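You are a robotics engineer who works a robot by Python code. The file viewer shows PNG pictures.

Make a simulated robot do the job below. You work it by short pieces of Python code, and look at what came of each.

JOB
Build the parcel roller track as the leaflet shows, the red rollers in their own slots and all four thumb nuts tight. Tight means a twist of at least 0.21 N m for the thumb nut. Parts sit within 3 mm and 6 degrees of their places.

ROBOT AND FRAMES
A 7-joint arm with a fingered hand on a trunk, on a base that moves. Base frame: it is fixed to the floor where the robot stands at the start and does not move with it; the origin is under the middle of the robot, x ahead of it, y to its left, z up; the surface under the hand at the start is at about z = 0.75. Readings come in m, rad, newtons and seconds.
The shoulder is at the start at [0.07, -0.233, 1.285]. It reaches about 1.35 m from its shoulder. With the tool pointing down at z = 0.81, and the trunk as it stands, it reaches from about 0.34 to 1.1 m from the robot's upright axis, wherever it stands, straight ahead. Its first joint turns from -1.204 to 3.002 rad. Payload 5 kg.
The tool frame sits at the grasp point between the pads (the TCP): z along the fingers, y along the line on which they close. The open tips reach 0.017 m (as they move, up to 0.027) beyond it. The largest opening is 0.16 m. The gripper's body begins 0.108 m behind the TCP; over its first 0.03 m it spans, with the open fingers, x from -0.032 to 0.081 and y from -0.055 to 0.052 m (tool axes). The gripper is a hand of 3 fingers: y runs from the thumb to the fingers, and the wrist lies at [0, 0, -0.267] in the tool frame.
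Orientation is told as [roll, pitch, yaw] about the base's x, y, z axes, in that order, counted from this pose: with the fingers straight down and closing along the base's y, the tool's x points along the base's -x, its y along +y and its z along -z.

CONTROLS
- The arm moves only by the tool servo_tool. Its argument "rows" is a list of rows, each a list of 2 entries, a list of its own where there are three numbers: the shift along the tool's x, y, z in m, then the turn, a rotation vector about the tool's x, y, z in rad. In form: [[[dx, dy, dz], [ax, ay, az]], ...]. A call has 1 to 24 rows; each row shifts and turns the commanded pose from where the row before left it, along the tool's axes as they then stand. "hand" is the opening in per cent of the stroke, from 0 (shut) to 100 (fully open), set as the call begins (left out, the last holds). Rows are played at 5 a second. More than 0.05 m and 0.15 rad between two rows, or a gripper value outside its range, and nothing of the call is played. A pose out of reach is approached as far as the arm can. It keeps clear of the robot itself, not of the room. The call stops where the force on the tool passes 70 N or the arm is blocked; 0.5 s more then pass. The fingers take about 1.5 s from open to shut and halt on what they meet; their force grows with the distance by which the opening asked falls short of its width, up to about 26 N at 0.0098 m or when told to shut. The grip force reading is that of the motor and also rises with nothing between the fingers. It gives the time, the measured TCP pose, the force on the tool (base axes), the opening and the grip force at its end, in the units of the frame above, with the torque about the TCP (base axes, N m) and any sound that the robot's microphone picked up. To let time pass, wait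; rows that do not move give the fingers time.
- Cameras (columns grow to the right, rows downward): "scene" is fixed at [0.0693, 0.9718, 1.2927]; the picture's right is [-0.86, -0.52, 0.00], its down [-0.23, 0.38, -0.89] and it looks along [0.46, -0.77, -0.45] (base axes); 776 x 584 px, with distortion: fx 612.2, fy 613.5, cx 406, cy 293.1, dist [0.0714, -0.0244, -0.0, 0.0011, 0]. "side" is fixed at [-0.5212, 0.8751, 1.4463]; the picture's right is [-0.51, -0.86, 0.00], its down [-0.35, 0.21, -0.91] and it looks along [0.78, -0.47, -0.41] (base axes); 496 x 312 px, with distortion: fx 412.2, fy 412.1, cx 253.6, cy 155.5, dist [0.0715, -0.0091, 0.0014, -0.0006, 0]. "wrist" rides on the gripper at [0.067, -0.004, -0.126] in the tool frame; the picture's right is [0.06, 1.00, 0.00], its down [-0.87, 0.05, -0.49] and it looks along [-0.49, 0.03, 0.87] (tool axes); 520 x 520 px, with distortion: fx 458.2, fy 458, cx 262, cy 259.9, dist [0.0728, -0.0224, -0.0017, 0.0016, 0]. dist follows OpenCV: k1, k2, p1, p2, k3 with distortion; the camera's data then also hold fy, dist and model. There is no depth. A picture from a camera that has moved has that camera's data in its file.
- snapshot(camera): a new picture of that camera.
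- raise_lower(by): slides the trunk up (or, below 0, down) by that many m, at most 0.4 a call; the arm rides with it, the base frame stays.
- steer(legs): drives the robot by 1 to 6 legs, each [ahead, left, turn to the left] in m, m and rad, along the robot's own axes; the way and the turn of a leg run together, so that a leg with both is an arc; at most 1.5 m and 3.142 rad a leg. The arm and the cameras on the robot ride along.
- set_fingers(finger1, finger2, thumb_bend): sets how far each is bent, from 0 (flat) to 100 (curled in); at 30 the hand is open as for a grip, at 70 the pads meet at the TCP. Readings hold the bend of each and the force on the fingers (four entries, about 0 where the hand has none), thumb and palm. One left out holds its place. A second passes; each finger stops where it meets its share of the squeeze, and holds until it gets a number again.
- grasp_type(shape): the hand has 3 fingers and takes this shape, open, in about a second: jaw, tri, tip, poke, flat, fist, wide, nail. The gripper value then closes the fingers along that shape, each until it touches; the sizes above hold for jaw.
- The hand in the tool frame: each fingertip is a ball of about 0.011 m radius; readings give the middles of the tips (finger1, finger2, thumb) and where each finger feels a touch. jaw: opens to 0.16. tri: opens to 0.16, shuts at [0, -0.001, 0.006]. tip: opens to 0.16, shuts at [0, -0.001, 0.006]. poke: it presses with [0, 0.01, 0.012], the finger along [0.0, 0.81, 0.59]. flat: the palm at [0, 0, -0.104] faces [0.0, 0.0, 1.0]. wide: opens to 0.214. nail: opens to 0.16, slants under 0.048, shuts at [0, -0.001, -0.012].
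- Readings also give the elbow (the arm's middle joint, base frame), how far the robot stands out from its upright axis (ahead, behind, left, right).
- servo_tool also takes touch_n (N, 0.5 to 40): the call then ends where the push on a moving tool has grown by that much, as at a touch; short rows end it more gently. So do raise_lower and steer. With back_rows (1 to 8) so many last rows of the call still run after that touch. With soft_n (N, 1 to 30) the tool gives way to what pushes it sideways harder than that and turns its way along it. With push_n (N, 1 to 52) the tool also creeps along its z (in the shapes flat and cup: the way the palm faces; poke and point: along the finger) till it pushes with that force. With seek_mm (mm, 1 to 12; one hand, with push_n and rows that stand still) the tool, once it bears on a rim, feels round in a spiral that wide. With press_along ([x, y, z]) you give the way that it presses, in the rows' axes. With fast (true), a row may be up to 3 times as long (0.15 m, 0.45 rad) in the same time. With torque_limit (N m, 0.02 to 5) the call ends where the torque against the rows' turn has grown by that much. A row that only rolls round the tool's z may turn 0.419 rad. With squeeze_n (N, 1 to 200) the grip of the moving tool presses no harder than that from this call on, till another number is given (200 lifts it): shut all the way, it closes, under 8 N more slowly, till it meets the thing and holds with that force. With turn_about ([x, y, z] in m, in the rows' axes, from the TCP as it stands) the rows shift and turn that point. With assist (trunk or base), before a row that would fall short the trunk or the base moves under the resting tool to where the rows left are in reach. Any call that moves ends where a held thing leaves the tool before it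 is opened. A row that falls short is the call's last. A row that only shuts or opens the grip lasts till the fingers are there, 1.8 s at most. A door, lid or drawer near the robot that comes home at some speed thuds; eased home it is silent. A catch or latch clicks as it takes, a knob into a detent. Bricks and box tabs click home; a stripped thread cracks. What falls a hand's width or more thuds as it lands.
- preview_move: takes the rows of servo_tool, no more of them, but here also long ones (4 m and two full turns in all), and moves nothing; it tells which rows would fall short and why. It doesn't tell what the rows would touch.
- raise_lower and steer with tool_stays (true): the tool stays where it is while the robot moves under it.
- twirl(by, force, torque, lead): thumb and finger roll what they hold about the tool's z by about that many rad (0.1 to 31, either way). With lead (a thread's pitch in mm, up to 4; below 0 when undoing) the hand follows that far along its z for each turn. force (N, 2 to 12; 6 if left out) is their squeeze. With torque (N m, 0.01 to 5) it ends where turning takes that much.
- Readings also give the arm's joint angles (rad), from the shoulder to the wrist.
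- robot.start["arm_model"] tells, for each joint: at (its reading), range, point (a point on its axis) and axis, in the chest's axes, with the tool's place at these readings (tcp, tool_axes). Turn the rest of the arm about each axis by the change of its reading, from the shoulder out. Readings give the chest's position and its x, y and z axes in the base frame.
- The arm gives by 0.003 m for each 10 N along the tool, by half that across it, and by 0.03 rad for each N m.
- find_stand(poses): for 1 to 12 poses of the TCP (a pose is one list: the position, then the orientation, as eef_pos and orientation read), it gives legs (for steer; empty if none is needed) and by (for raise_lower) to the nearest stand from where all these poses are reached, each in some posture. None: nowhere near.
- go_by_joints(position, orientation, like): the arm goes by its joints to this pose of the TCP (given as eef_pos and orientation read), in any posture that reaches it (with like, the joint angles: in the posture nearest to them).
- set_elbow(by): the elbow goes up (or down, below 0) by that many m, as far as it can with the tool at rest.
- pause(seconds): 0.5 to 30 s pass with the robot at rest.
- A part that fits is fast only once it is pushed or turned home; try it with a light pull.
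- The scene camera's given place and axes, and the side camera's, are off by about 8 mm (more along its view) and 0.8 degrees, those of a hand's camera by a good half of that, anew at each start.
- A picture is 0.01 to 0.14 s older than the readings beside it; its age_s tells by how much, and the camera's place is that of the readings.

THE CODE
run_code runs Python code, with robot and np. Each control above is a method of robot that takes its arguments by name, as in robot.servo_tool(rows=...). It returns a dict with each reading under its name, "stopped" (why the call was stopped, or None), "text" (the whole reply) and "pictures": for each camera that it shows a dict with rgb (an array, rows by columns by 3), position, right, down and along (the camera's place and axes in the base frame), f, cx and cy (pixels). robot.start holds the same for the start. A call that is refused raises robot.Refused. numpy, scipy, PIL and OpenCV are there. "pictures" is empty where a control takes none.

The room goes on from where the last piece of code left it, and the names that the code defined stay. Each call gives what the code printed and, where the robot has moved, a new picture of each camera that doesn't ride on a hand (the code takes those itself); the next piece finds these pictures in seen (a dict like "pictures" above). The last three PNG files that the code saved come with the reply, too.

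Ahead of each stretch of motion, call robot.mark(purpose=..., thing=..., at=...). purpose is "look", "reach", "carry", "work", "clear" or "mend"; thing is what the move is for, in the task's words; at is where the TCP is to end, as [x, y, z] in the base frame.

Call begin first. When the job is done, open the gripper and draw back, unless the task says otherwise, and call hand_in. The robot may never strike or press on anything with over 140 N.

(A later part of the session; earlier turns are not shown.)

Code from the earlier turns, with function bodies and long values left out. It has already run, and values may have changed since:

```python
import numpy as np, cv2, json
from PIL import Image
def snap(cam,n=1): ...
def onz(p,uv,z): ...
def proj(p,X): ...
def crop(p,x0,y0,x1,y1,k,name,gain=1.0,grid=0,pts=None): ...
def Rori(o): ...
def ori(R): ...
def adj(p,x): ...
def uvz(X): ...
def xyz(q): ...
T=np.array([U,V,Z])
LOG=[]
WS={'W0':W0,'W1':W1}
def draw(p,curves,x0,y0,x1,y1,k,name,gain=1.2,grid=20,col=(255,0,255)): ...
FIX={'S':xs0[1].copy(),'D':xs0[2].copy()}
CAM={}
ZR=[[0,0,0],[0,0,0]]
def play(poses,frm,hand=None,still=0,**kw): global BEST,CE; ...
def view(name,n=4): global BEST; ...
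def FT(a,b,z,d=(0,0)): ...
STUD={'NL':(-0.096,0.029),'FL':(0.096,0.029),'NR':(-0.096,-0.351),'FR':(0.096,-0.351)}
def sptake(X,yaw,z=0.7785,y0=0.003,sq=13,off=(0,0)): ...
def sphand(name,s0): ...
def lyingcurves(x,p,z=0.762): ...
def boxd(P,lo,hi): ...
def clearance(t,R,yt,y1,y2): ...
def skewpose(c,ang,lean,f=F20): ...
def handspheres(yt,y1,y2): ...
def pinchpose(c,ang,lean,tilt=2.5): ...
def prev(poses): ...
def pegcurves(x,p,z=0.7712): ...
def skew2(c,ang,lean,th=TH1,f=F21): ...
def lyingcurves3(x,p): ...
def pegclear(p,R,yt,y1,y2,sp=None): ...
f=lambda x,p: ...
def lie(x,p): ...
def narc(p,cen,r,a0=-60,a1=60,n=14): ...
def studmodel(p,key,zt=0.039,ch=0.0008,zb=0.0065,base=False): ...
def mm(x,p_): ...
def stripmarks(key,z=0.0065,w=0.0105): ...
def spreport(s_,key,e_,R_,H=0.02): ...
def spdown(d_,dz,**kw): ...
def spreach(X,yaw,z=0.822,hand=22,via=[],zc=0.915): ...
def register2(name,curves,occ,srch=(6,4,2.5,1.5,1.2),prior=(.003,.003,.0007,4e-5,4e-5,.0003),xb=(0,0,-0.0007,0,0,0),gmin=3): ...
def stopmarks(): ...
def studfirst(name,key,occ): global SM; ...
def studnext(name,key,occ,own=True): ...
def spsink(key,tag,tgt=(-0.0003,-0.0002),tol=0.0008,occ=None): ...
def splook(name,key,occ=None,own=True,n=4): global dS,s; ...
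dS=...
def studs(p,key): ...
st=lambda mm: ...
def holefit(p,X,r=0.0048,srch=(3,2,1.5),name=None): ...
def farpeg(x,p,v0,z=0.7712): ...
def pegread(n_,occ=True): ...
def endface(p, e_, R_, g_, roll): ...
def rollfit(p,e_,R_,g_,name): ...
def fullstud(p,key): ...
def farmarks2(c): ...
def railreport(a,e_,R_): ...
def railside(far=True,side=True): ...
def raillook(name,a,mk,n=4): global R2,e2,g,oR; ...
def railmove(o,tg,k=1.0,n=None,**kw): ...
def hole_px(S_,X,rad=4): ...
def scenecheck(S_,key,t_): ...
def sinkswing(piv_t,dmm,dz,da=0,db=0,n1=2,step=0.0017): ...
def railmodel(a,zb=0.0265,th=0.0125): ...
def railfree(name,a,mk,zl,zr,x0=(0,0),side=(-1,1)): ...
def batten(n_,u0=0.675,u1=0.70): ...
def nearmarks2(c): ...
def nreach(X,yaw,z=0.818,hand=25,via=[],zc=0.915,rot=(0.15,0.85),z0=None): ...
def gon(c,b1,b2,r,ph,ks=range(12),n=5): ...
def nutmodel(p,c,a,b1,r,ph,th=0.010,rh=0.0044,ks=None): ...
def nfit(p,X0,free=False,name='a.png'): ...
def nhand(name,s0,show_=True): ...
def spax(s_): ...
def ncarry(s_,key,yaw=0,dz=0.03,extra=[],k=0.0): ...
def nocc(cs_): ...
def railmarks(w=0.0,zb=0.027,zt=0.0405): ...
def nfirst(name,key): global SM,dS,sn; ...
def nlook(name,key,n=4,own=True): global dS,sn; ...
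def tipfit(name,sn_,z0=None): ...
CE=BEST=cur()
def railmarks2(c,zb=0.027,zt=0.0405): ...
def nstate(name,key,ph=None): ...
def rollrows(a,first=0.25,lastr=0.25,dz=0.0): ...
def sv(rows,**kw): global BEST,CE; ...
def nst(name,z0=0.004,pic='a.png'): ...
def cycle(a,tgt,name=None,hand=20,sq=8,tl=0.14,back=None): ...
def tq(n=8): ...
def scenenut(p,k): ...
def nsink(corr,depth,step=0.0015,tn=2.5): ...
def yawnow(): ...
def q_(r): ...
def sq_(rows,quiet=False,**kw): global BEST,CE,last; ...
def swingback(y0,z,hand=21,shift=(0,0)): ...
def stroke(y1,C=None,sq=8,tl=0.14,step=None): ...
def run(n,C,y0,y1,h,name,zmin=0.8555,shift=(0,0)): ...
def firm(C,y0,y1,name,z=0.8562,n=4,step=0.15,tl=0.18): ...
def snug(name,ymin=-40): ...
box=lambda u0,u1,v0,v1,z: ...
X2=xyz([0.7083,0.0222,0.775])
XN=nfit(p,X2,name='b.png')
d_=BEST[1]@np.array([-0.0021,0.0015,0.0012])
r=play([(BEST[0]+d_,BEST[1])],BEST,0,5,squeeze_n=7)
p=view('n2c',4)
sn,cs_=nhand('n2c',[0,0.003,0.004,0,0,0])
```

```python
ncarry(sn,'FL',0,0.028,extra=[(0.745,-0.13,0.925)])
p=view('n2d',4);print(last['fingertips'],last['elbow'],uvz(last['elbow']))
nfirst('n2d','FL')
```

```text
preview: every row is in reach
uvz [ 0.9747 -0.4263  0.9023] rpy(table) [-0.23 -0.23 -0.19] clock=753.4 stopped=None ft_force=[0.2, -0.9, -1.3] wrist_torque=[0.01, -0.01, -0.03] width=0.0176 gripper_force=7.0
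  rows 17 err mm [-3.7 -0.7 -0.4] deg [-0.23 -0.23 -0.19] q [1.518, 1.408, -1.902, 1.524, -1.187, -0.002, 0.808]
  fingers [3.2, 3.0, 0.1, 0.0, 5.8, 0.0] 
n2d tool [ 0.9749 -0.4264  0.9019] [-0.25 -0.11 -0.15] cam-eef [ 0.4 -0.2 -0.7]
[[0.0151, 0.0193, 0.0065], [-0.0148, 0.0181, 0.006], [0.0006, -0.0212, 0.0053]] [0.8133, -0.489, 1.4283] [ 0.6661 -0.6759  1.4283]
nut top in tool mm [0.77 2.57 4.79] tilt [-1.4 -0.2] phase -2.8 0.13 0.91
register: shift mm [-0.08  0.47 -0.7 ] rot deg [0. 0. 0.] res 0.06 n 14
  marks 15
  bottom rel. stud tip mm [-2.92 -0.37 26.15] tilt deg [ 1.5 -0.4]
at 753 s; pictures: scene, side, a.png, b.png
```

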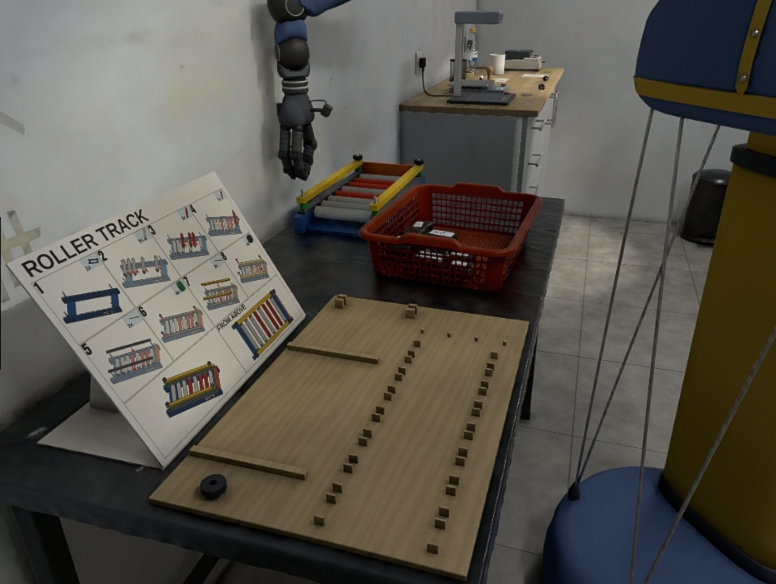

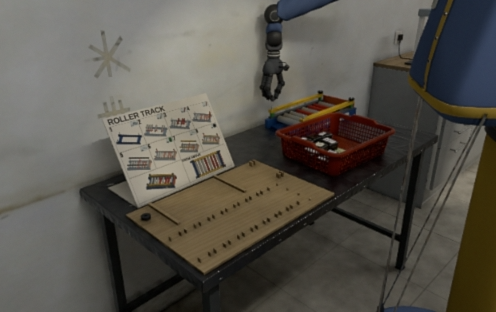

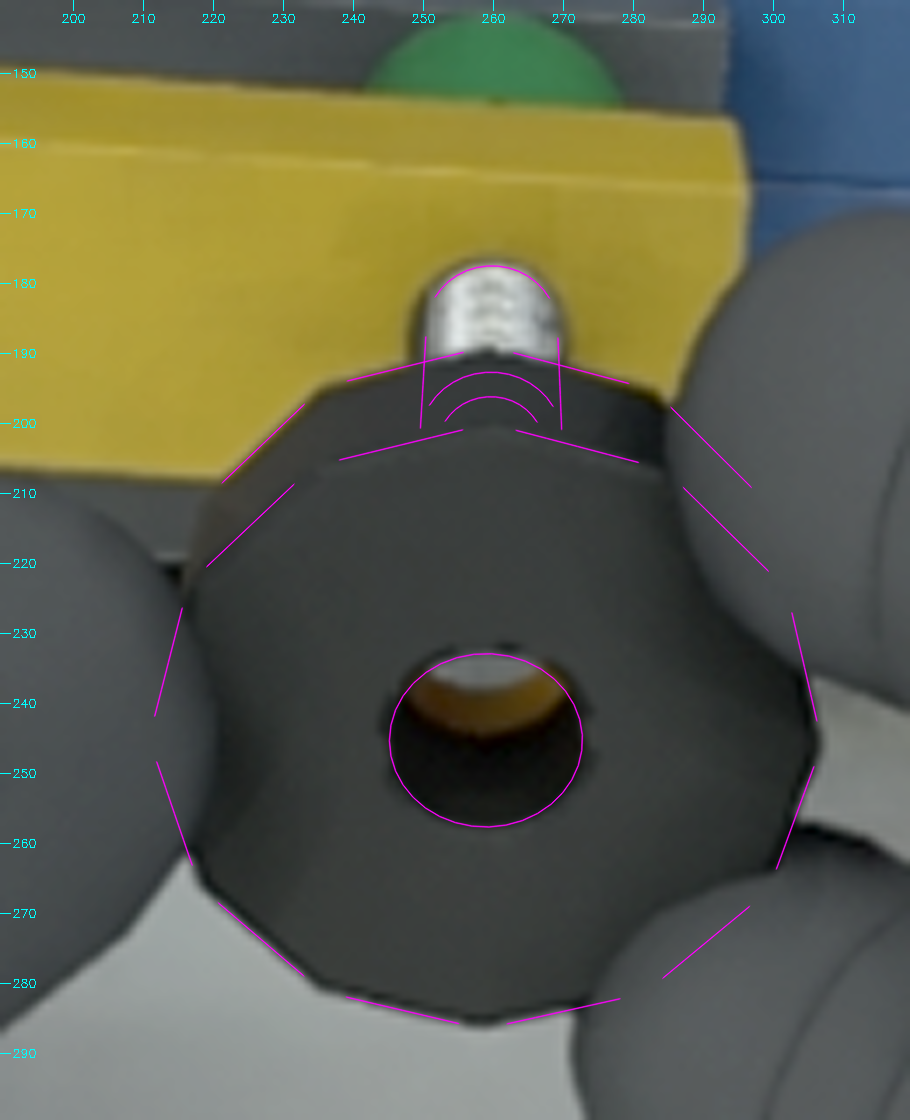

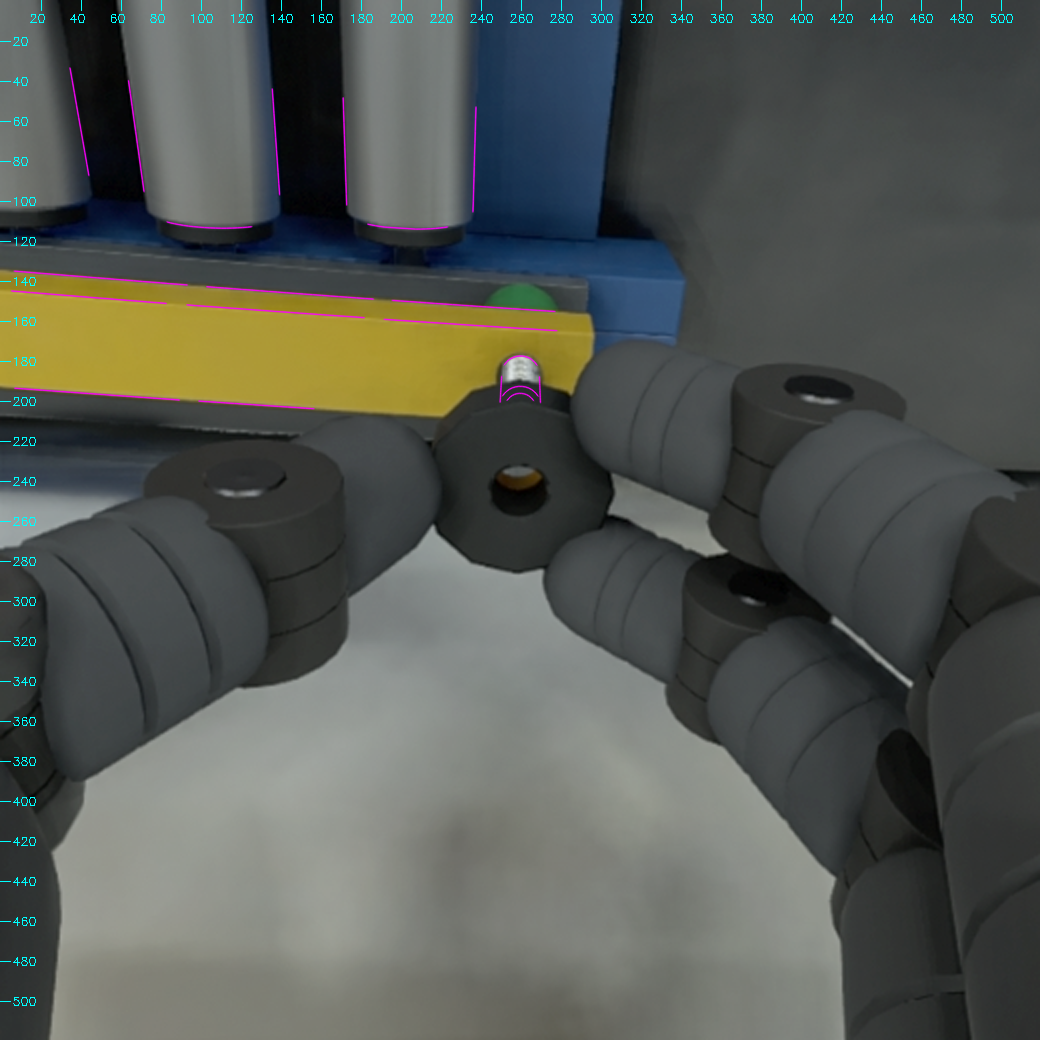

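```python
spdown(dS*[0.85,0.85,1],0.002);nlook('n2e','FL')
```

```text
uvz [ 0.9793 -0.4247  0.8786] rpy(table) [-0.23 -0.11 -0.19] clock=754.5 stopped=None ft_force=[-0.7, 0.3, 0.1] wrist_torque=[0.0, 0.04, 0.01] width=0.0176 gripper_force=7.2
  rows 4 err mm [1.8 1.4 0.8] deg [ 0.02 -0.   -0.04] q [1.48, 1.389, -1.909, 1.494, -1.143, 0.005, 0.805]
  fingers [3.2, 3.1, 0.0, 0.1, 5.8, 0.0] 
n2e tool [ 0.9791 -0.4252  0.8787] [-0.25 -0.1  -0.16] cam-eef [-0.2 -1.1  0.3]
nut top in tool mm [0.85 2.5  4.61] tilt [-1.2  0.3] phase -3.2 0.25 0.94
register: shift mm [-0.78 -0.1  -0.54] rot deg [-0.001  0.001  0.007] res 0.12 n 200
  bottom rel. stud tip mm [0.46 0.28 3.28] tilt deg [1.3 0.1]
  tool axis at tip height rel. stud mm [ 0.94 -2.27 13.7 ]
at 754 s; pictures: scene, side, a.png, b.png
```

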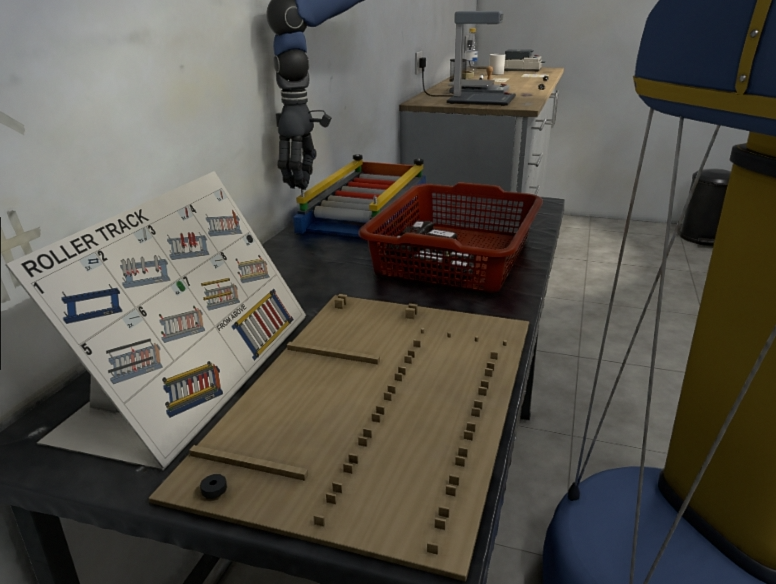

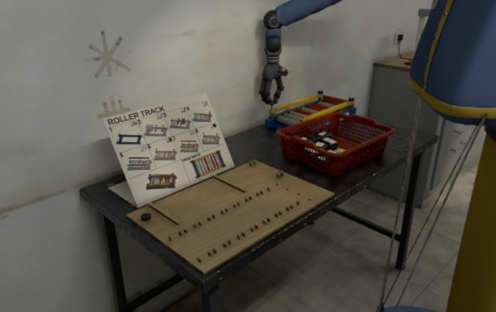

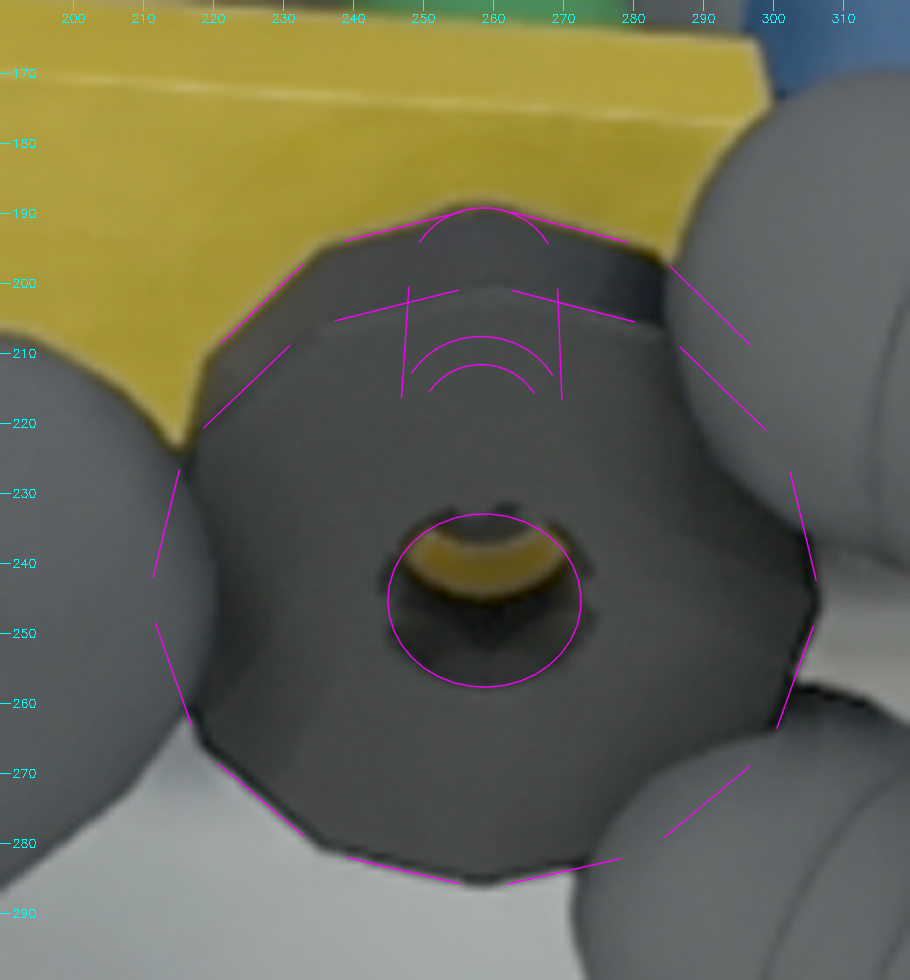

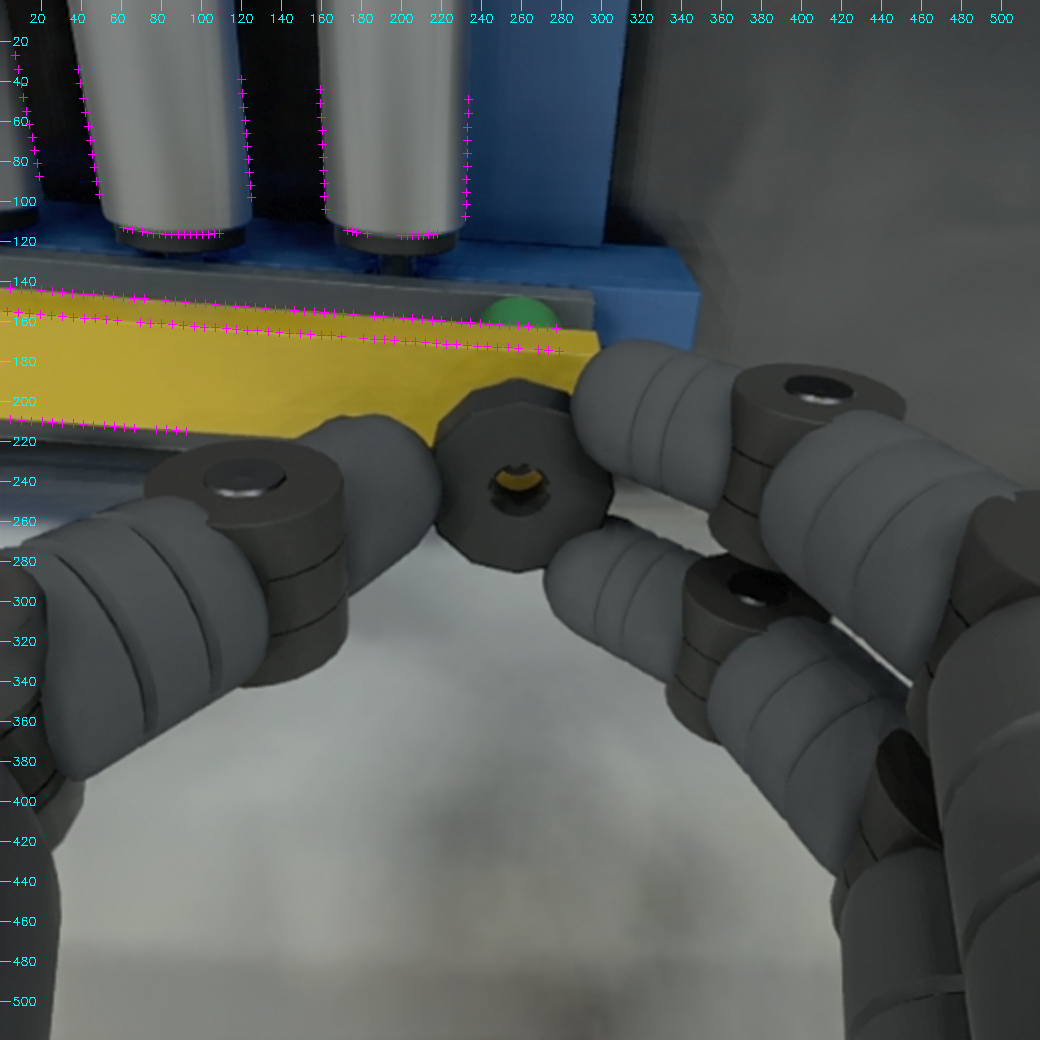

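```python
nsink((-0.0002,-0.0002),0.019);nlook('n2f','FL')
```

```text
uvz [ 0.9791 -0.4264  0.8609] rpy(table) [-0.11 -0.06 -0.19] clock=757.4 stopped=stopped in row 12: the force on the tool changed by as much as was asked; the commanded pose now lies on the row's line, as far along as the tool got ft_force=[-3.3, -1.4, -0.5] wrist_torque=[0.01, 0.03, 0.04] width=0.0191 gripper_force=5.7
  rows 13 err mm [ 0.2 -1.   1.2] deg [ 0.13  0.04 -0.03] q [1.45, 1.377, -1.913, 1.478, -1.11, 0.009, 0.801]
  fingers [4.7, 2.3, 0.0, 0.0, 5.2, 0.0] 
[[0.0151, 0.0193, 0.0065], [-0.0148, 0.0181, 0.006], [0.0006, -0.0212, 0.0053]]
n2f tool [ 0.978  -0.4256  0.8613] [-0.16 -0.07 -0.19] cam-eef [-2.2  1.5  0.9]
nut top in tool mm [1.3  2.53 4.37] tilt [-0.1  0.8] phase -3.1 0.13 0.94
register: shift mm [ 0.2  -0.11 -0.26] rot deg [-0.001  0.001  0.093] res 0.13 n 168
  bottom rel. stud tip mm [ -0.47   0.05 -13.59] tilt deg [0.2 0.6]
  tool axis at tip height rel. stud mm [ 0.78 -2.67 -3.41]
at 757 s; pictures: scene, side, a.png, b.png
```

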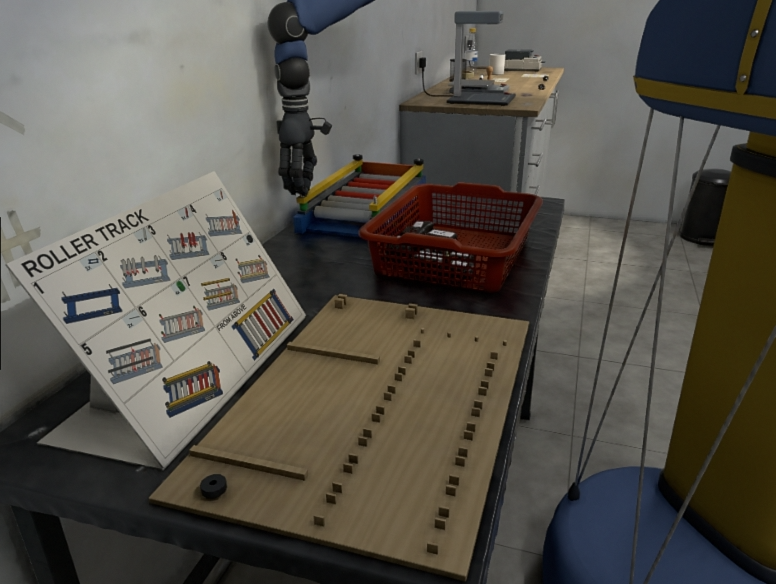

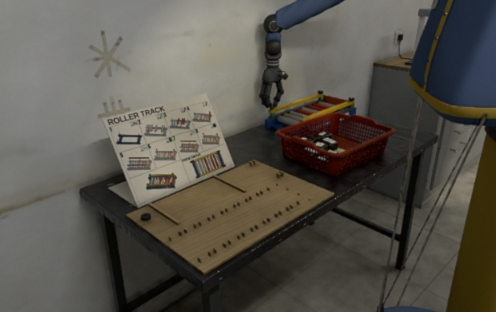

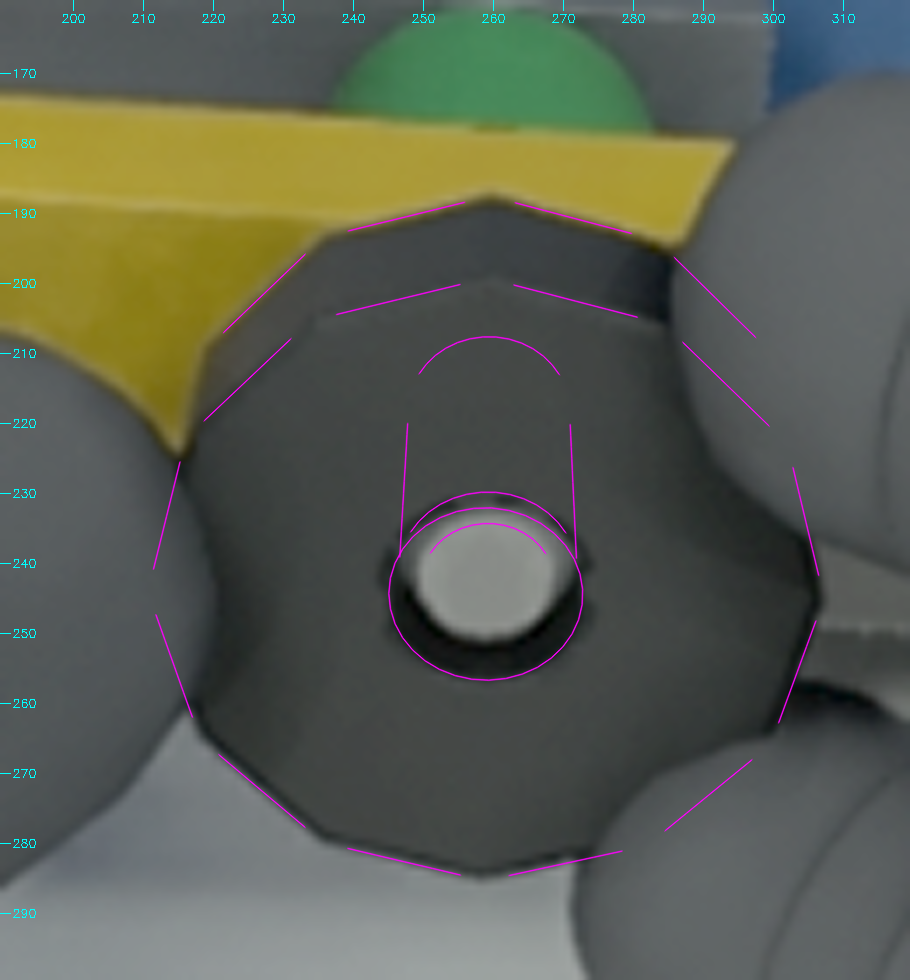

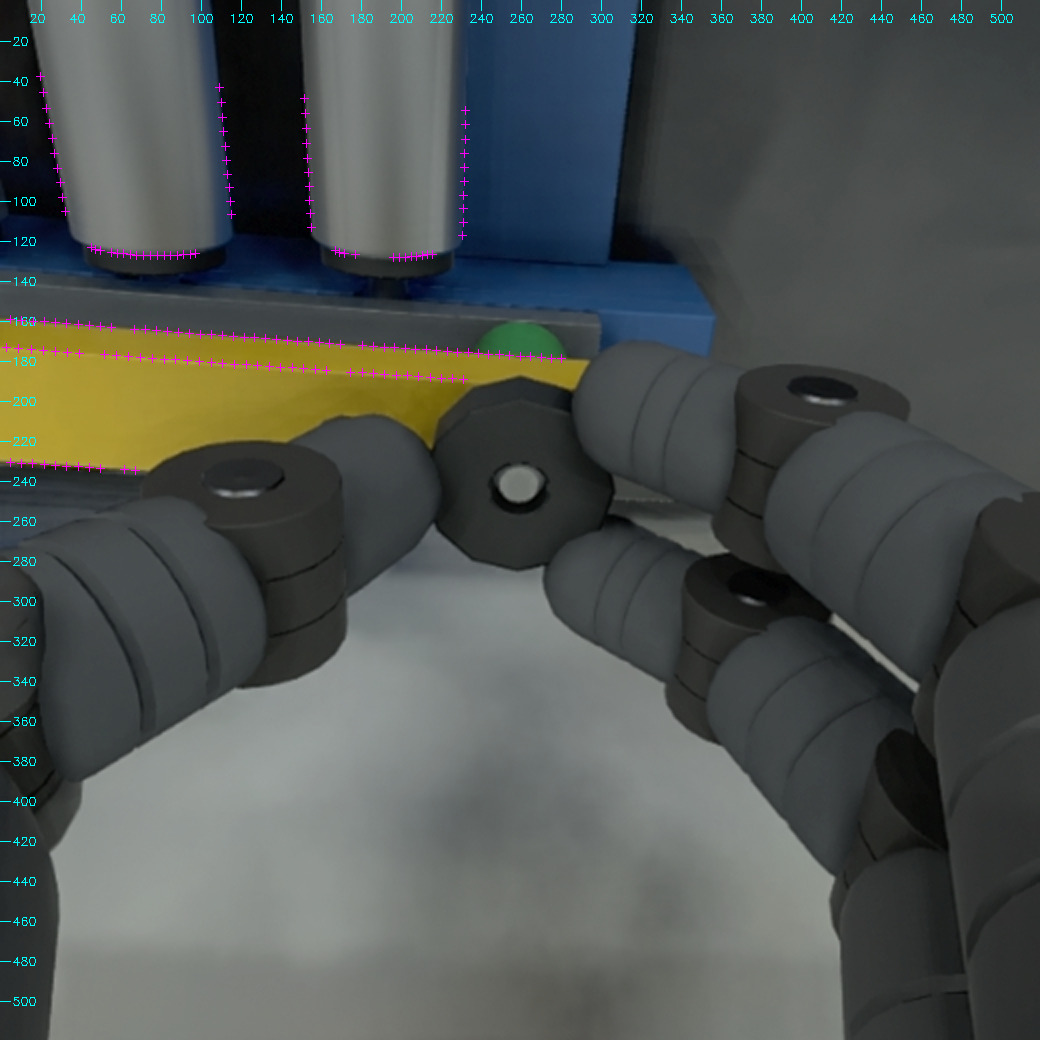

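```python
robot.mark(purpose='work',thing='black thumb nut',at=list(FT(*STUD['FL'],0.0615)))
a=np.radians(yawnow()+36)
r=sv([ZR]+[[[0,0,0],[0,0,a/5]]]*5,push_n=2.5,torque_limit=0.15,turn_about=[float(sn[0]-0.0004),float(sn[1]),0.0])
view('n2g',4);x,h=nst('n2g');e_,R_=WS['n2g']['tool'];C=uvz(e_+R_@x[:3]);print(C)
```

```text
uvz [ 0.9772 -0.4252  0.8602] rpy(table) [ -0.06   0.   -35.83] clock=759.0 stopped=None ft_force=[-2.2, -1.1, 2.9] wrist_torque=[-0.02, 0.0, 0.04] width=0.0178 gripper_force=7.1
   q [1.388, 1.381, -1.834, 1.477, -1.126, 0.0, 1.417] fingers [5.2, 2.6, 0.1, 0.1, 7.9, 0.1] [np.float64(19.3), np.float64(18.1), np.float64(-21.2)]  
n2g tool [ 0.977  -0.4256  0.861 ] [ -0.06  -0.01 -35.86] cam-eef [-0.4 -0.9  1.5]
  n2g: nut top in tool [1.3  1.98 3.68] phase -4.5 res 0.28; top over stud tip 1.84 side 0.07 res 0.23
[ 0.9771 -0.4233  0.8573]
at 759 s; pictures: scene, side, a.png
```

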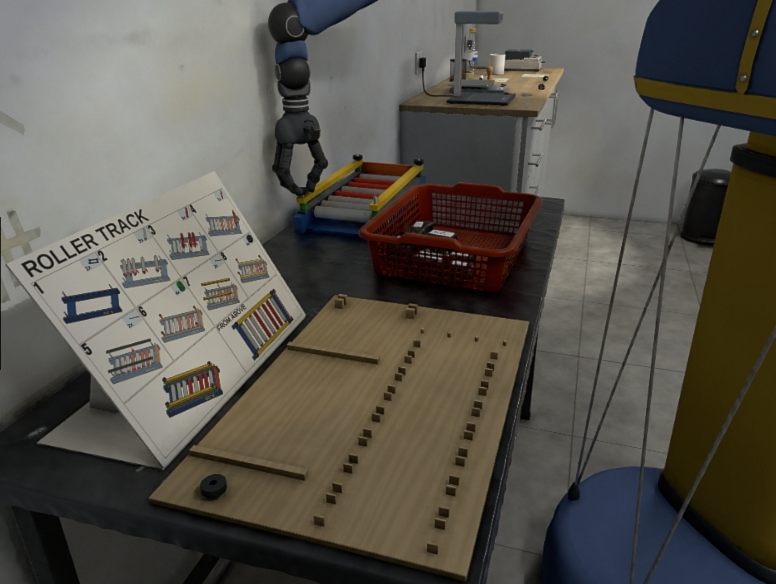

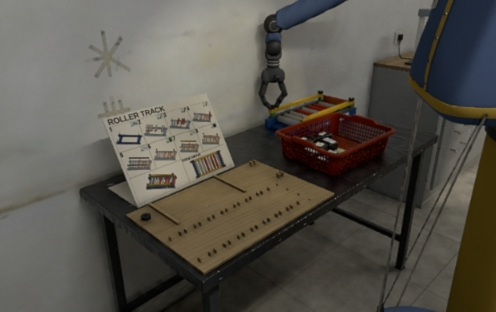

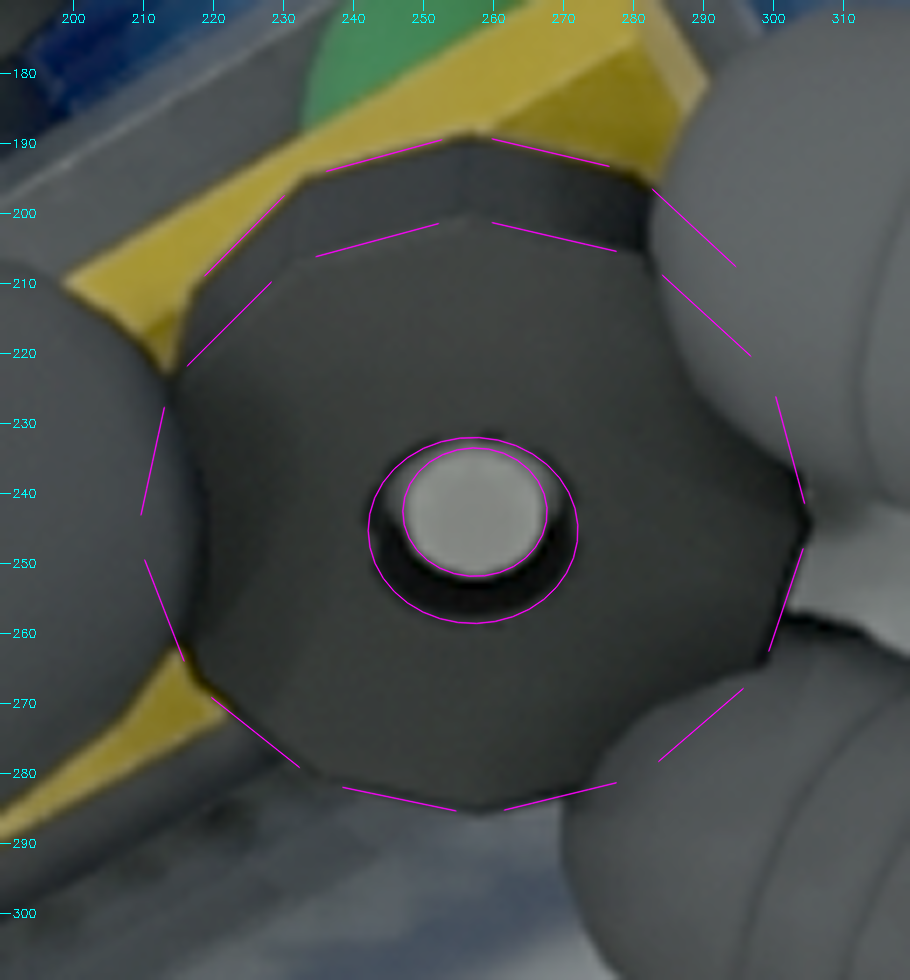

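```python
CF=(0.9772,-0.4233)
h=run(4,CF,42,-36,h,'n2h',zmin=0.8565,shift=(-0.0003,0.0016))
```

```text
t762.8 uvz[ 0.9779 -0.425   0.8592] yaw -36.3 F[-0.9, -1.3, 0.3] Tz 0.01 ff[3.0, 3.5, 7.7] y[19.2, 17.9, -24.5]   
   t766.8 uvz[ 0.9753 -0.4236  0.8606] yaw -36.4 F[-5.2, 1.7, -0.6] Tz -0.01 ff[5.4, 3.2, 5.7] y[16.1, 18.7, -23.7]   
   t770.6 uvz[ 0.9778 -0.4223  0.8584] yaw -36.5 F[3.4, 0.4, 0.1] Tz 0.02 ff[3.0, 4.5, 6.2] y[18.7, 16.5, -25.1]   
   t774.9 uvz[ 0.9778 -0.4231  0.8587] yaw -36.4 F[-0.5, -1.0, 0.4] Tz 0.02 ff[4.1, 3.3, 6.3] y[16.5, 16.9, -24.3]   
n2h tool [ 0.9773 -0.4228  0.8592] [  0.06   0.07 -36.38] cam-eef [-1.   0.6  1. ]
  n2h: nut top in tool [0.75 0.1  2.55] phase 3.2 res 0.29; top over stud tip 0.56 side -0.01 res 0.20
  nut centre [ 0.9768 -0.4223  0.8566]
at 775 s; pictures: scene, side, a.png
```

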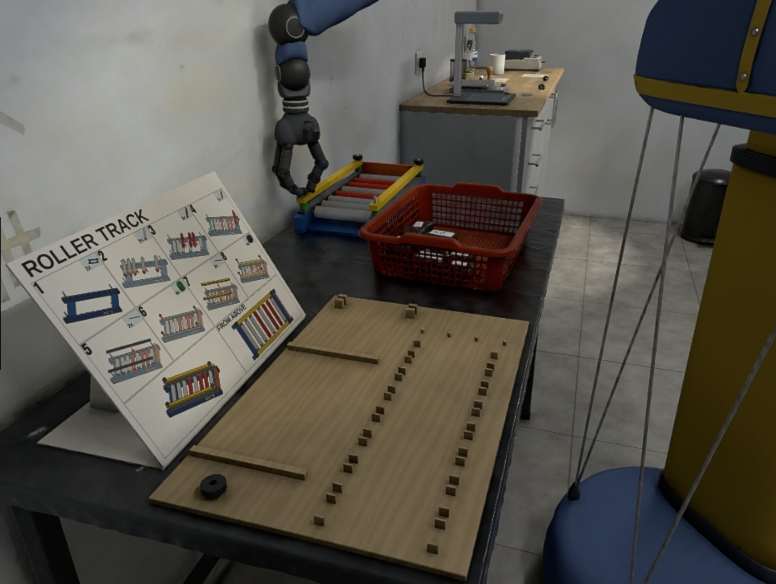

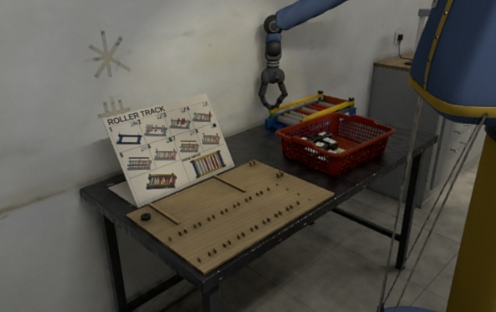

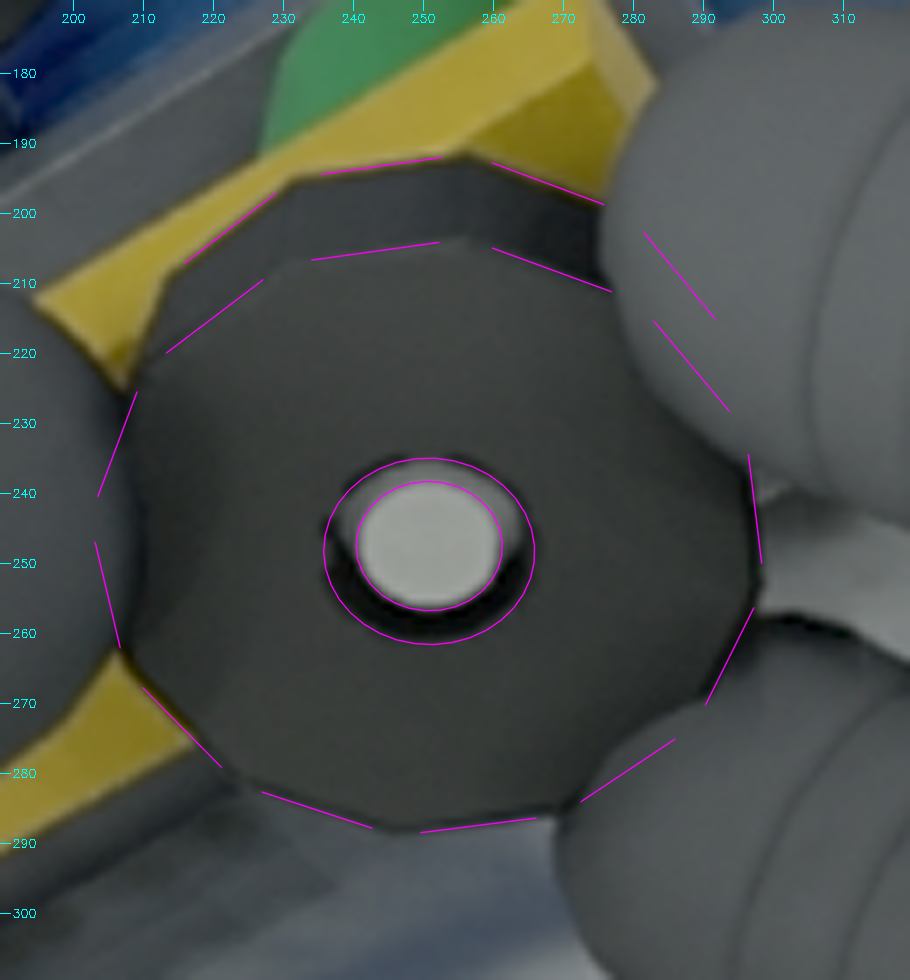

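```python
CF=(0.9771,-0.4230)
h=run(7,CF,42,-36,h,'n2i',zmin=0.8565)
if h>-0.0016 and not last['stopped'] and np.linalg.norm(last['ft_force'])<11:h=run(int((h+0.0027)/0.00024),CF,42,-36,h,'n2j',zmin=0.8565)
```

```text
t779.5 uvz[ 0.9773 -0.4228  0.8585] yaw -36.1 F[-2.8, 1.3, -0.2] Tz 0.01 ff[3.7, 3.4, 5.5] y[17.3, 17.0, -23.2]   
   t783.6 uvz[ 0.9769 -0.4233  0.8577] yaw -36.6 F[-2.8, 1.2, 0.4] Tz 0.0 ff[5.0, 2.8, 5.5] y[16.7, 16.9, -24.4]   
   t787.8 uvz[ 0.9774 -0.4218  0.8586] yaw -36.4 F[0.9, 2.2, 0.2] Tz 0.01 ff[4.2, 4.6, 5.1] y[14.7, 17.8, -25.4]   
   t793.0 uvz[ 0.9756 -0.4225  0.8579] yaw -36.1 F[-5.1, 2.7, -0.2] Tz 0.06 ff[6.0, 3.1, 5.6] y[14.9, 19.2, -22.6]   
   t797.8 uvz[ 0.9762 -0.4213  0.8582] yaw -36.4 F[-2.0, 2.0, 0.2] Tz 0.06 ff[3.8, 5.1, 6.6] y[16.5, 18.7, -25.1]   
   t801.0 uvz[ 0.9758 -0.4208  0.858 ] yaw -36.3 F[-2.6, 4.9, -0.4] Tz 0.07 ff[5.1, 4.5, 6.1] y[15.6, 17.5, -25.1]   
   t804.3 uvz[ 0.9756 -0.4222  0.8557] yaw -36.2 F[-1.2, 1.9, 0.0] Tz 0.02 ff[4.0, 4.6, 5.6] y[15.1, 18.2, -25.3]   
n2i tool [ 0.976  -0.4225  0.8559] [  0.04  -0.02 -36.22] cam-eef [ 1.  -0.6  0.5]
  n2i: nut top in tool [-2.31 -0.17  2.69] phase -7.9 res 0.32; top over stud tip -1.16 side 0.15 res 0.14
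  nut centre [ 0.9778 -0.424   0.8533]
   t808.3 uvz[ 0.9788 -0.4216  0.8566] yaw -36.6 F[1.2, 2.9, 0.0] Tz 0.05 ff[3.9, 3.6, 5.1] y[17.2, 15.0, -25.5]   
   t812.8 uvz[ 0.9767 -0.4217  0.8557] yaw -35.7 F[-0.1, -1.9, 0.1] Tz 0.05 ff[1.0, 2.1, 3.7] y[12.9, 15.9, -22.0]   
   t818.2 uvz[ 0.9779 -0.4225  0.8567] yaw -36.1 F[3.8, 1.3, 0.1] Tz 0.01 ff[4.0, 4.8, 6.2] y[17.0, 17.8, -25.4]   
   t823.1 uvz[ 0.979  -0.422   0.8558] yaw -36.4 F[-3.0, 1.8, 1.2] Tz 0.03 ff[4.2, 3.9, 6.8] y[16.8, 14.6, -24.6]   
   t827.5 uvz[ 0.9774 -0.422   0.8562] yaw -36.6 F[-1.5, 0.8, -1.1] Tz 0.08 ff[5.0, 2.8, 6.6] y[17.3, 18.5, -25.2]   
   t831.5 uvz[ 0.9766 -0.4217  0.8563] yaw -36.5 F[3.1, -0.8, -1.8] Tz 0.03 ff[3.1, 3.7, 6.7] y[15.9, 16.5, -24.4]   
n2j tool [ 0.9768 -0.4218  0.8568] [ -0.12  -0.16 -36.46] cam-eef [ 0.4 -0.1  1.1]
  n2j: nut top in tool [-0.85 -0.57  2.3 ] phase -1.3 res 0.32; top over stud tip -1.82 side 0.00 res 0.30
  nut centre [ 0.9771 -0.4228  0.8545]
at 832 s; pictures: scene, side, a.png
```

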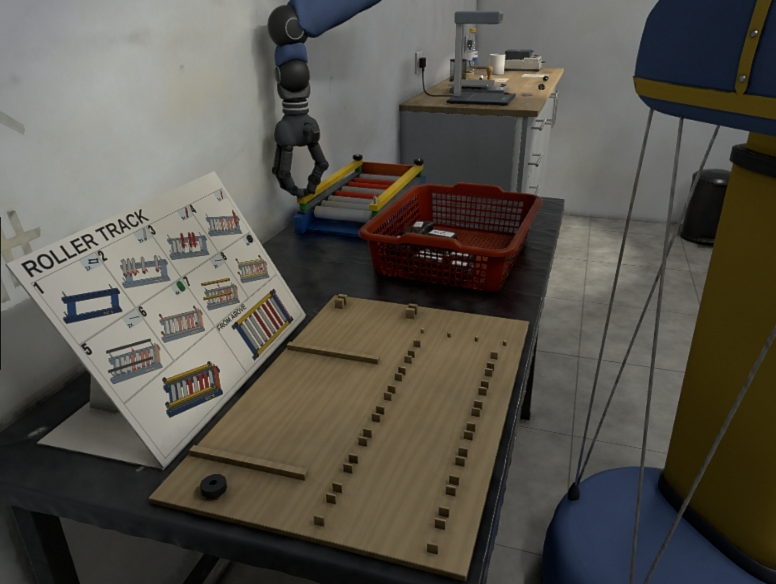

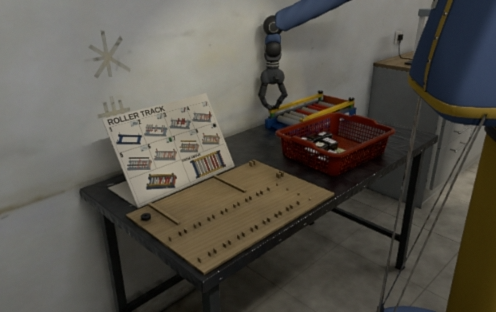

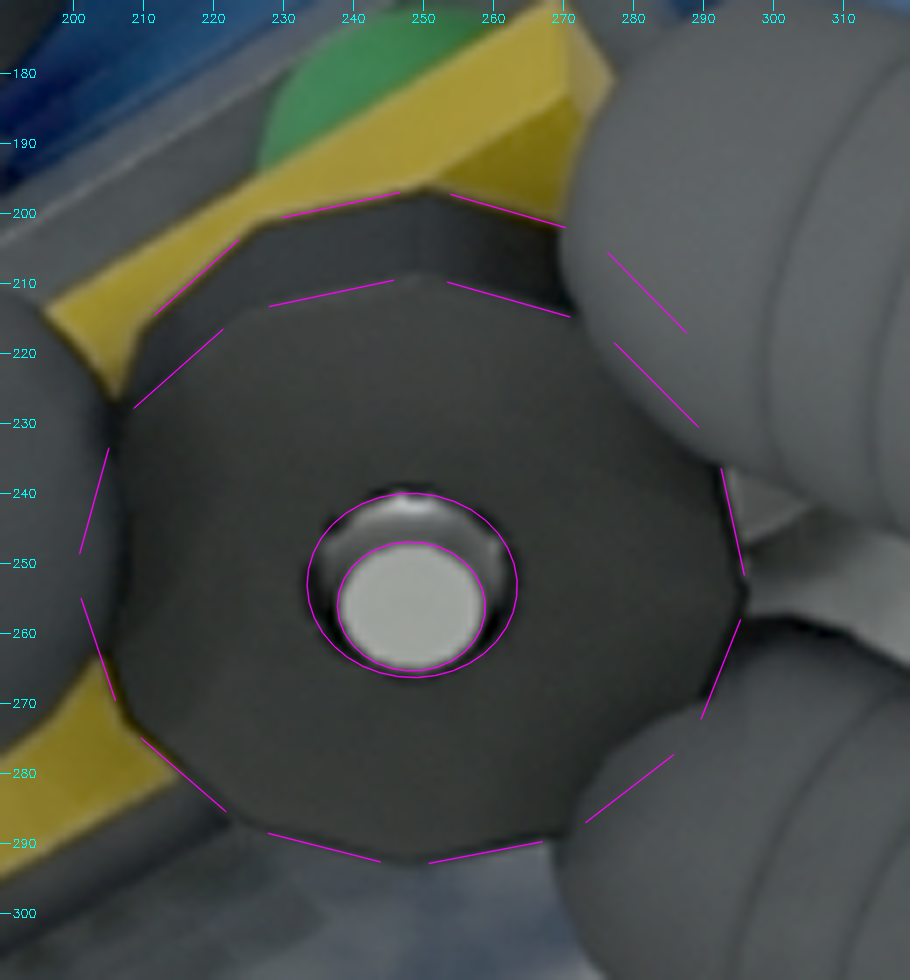

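```python
for l in LOG[-16:]:
    R_=Rori(l['orientation']);print(l['clock'],np.round(uvz(l['eef_pos']),4),round(np.degrees(ori(T@R_))[2],1),'Ftool',np.round(np.array(l['ft_force'])@R_,1),l['wrist_torque'][2],[l['finger forces'][i] for i in(0,1,4)],[round(f[1]*1000,1) for f in l['fingertips']],l.get('sound'))
ims=[]
for n_ in('n2h','n2i','n2j','n3l','n3n'):
    ims.append(crop(CAM[n_],195,175,310,305,4,'t.png',1.8))
Image.fromarray(np.concatenate([np.concatenate(ims[:3],1),np.concatenate(ims[3:]+[ims[0]*0],1)],0)).save('a.png')
pS=adj(snap('scene',8),FIX['S']);c=proj(pS,FT(*STUD['FL'],0.04)).round().astype(int);crop(pS,c[0]-30,c[1]-25,c[0]+40,c[1]+30,14,'b.png',1.7,10,pts=[proj(pS,FT(0.096+s_*0.0105,0.0445,z_)) for s_ in(-1,1) for z_ in(0.027,0.0405)])
```

```text
799.3 [ 0.9756 -0.4235  0.8575] 42.3 Ftool [-0.6 -0.1  0.1] -0.01 [0.1, 0.1, 0.0] [27.2, 28.0, -28.4] None
801.0 [ 0.9758 -0.4208  0.858 ] -36.3 Ftool [4.2 3.6 0.4] 0.07 [5.1, 4.5, 6.1] [15.6, 17.5, -25.1] None
802.6 [ 0.9783 -0.4217  0.8579] 42.3 Ftool [0.6 0.3 1.4] -0.04 [0.0, 0.1, 0.1] [28.4, 26.3, -29.6] None
804.3 [ 0.9756 -0.4222  0.8557] -36.2 Ftool [ 1.8  1.3 -0. ] 0.02 [4.0, 4.6, 5.6] [15.1, 18.2, -25.3] None
806.6 [ 0.9742 -0.4233  0.8579] 42.4 Ftool [ 0.  -0.9 -0.2] -0.04 [0.1, 0.1, 0.2] [27.9, 27.1, -28.1] None
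808.3 [ 0.9788 -0.4216  0.8566] -36.6 Ftool [-0.   3.1  0. ] 0.05 [3.9, 3.6, 5.1] [17.2, 15.0, -25.5] None
810.6 [ 0.9787 -0.4237  0.8566] 42.3 Ftool [ 0.8 -0.2 -0.4] -0.01 [0.0, 0.1, 0.0] [27.6, 26.9, -28.6] None
812.8 [ 0.9767 -0.4217  0.8557] -35.7 Ftool [-0.6 -1.8 -0.1] 0.05 [1.0, 2.1, 3.7] [12.9, 15.9, -22.0] None
815.7 [ 0.9783 -0.4232  0.8573] 41.7 Ftool [0.1 0.  0.5] 0.01 [0.0, 0.1, 0.0] [26.7, 27.4, -28.9] None
818.2 [ 0.9779 -0.4225  0.8567] -36.1 Ftool [-3.   2.6 -0.1] 0.01 [4.0, 4.8, 6.2] [17.0, 17.8, -25.4] None
821.5 [ 0.9754 -0.4212  0.8555] 42.4 Ftool [ 0.5 -0.1 -0.4] 0.02 [0.0, 0.0, 0.0] [26.9, 27.4, -28.1] None
823.1 [ 0.979  -0.422   0.8558] -36.4 Ftool [ 3.5  0.5 -1.2] 0.03 [4.2, 3.9, 6.8] [16.8, 14.6, -24.6] None
825.4 [ 0.978  -0.423   0.8574] 42.6 Ftool [-0.1  0.7  0.3] 0.0 [0.0, 0.0, 0.0] [28.2, 28.4, -29.4] None
827.5 [ 0.9774 -0.422   0.8562] -36.6 Ftool [1.7 0.2 1.1] 0.08 [5.0, 2.8, 6.6] [17.3, 18.5, -25.2] None
829.8 [ 0.9791 -0.4242  0.8566] 42.4 Ftool [-0.5 -0.2 -0.1] -0.01 [0.0, 0.0, 0.1] [28.7, 27.3, -29.1] None
831.5 [ 0.9766 -0.4217  0.8563] -36.5 Ftool [-3.2  0.4  1.8] 0.03 [3.1, 3.7, 6.7] [15.9, 16.5, -24.4] None
at 832 s; pictures: t.png, a.png, b.png
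```

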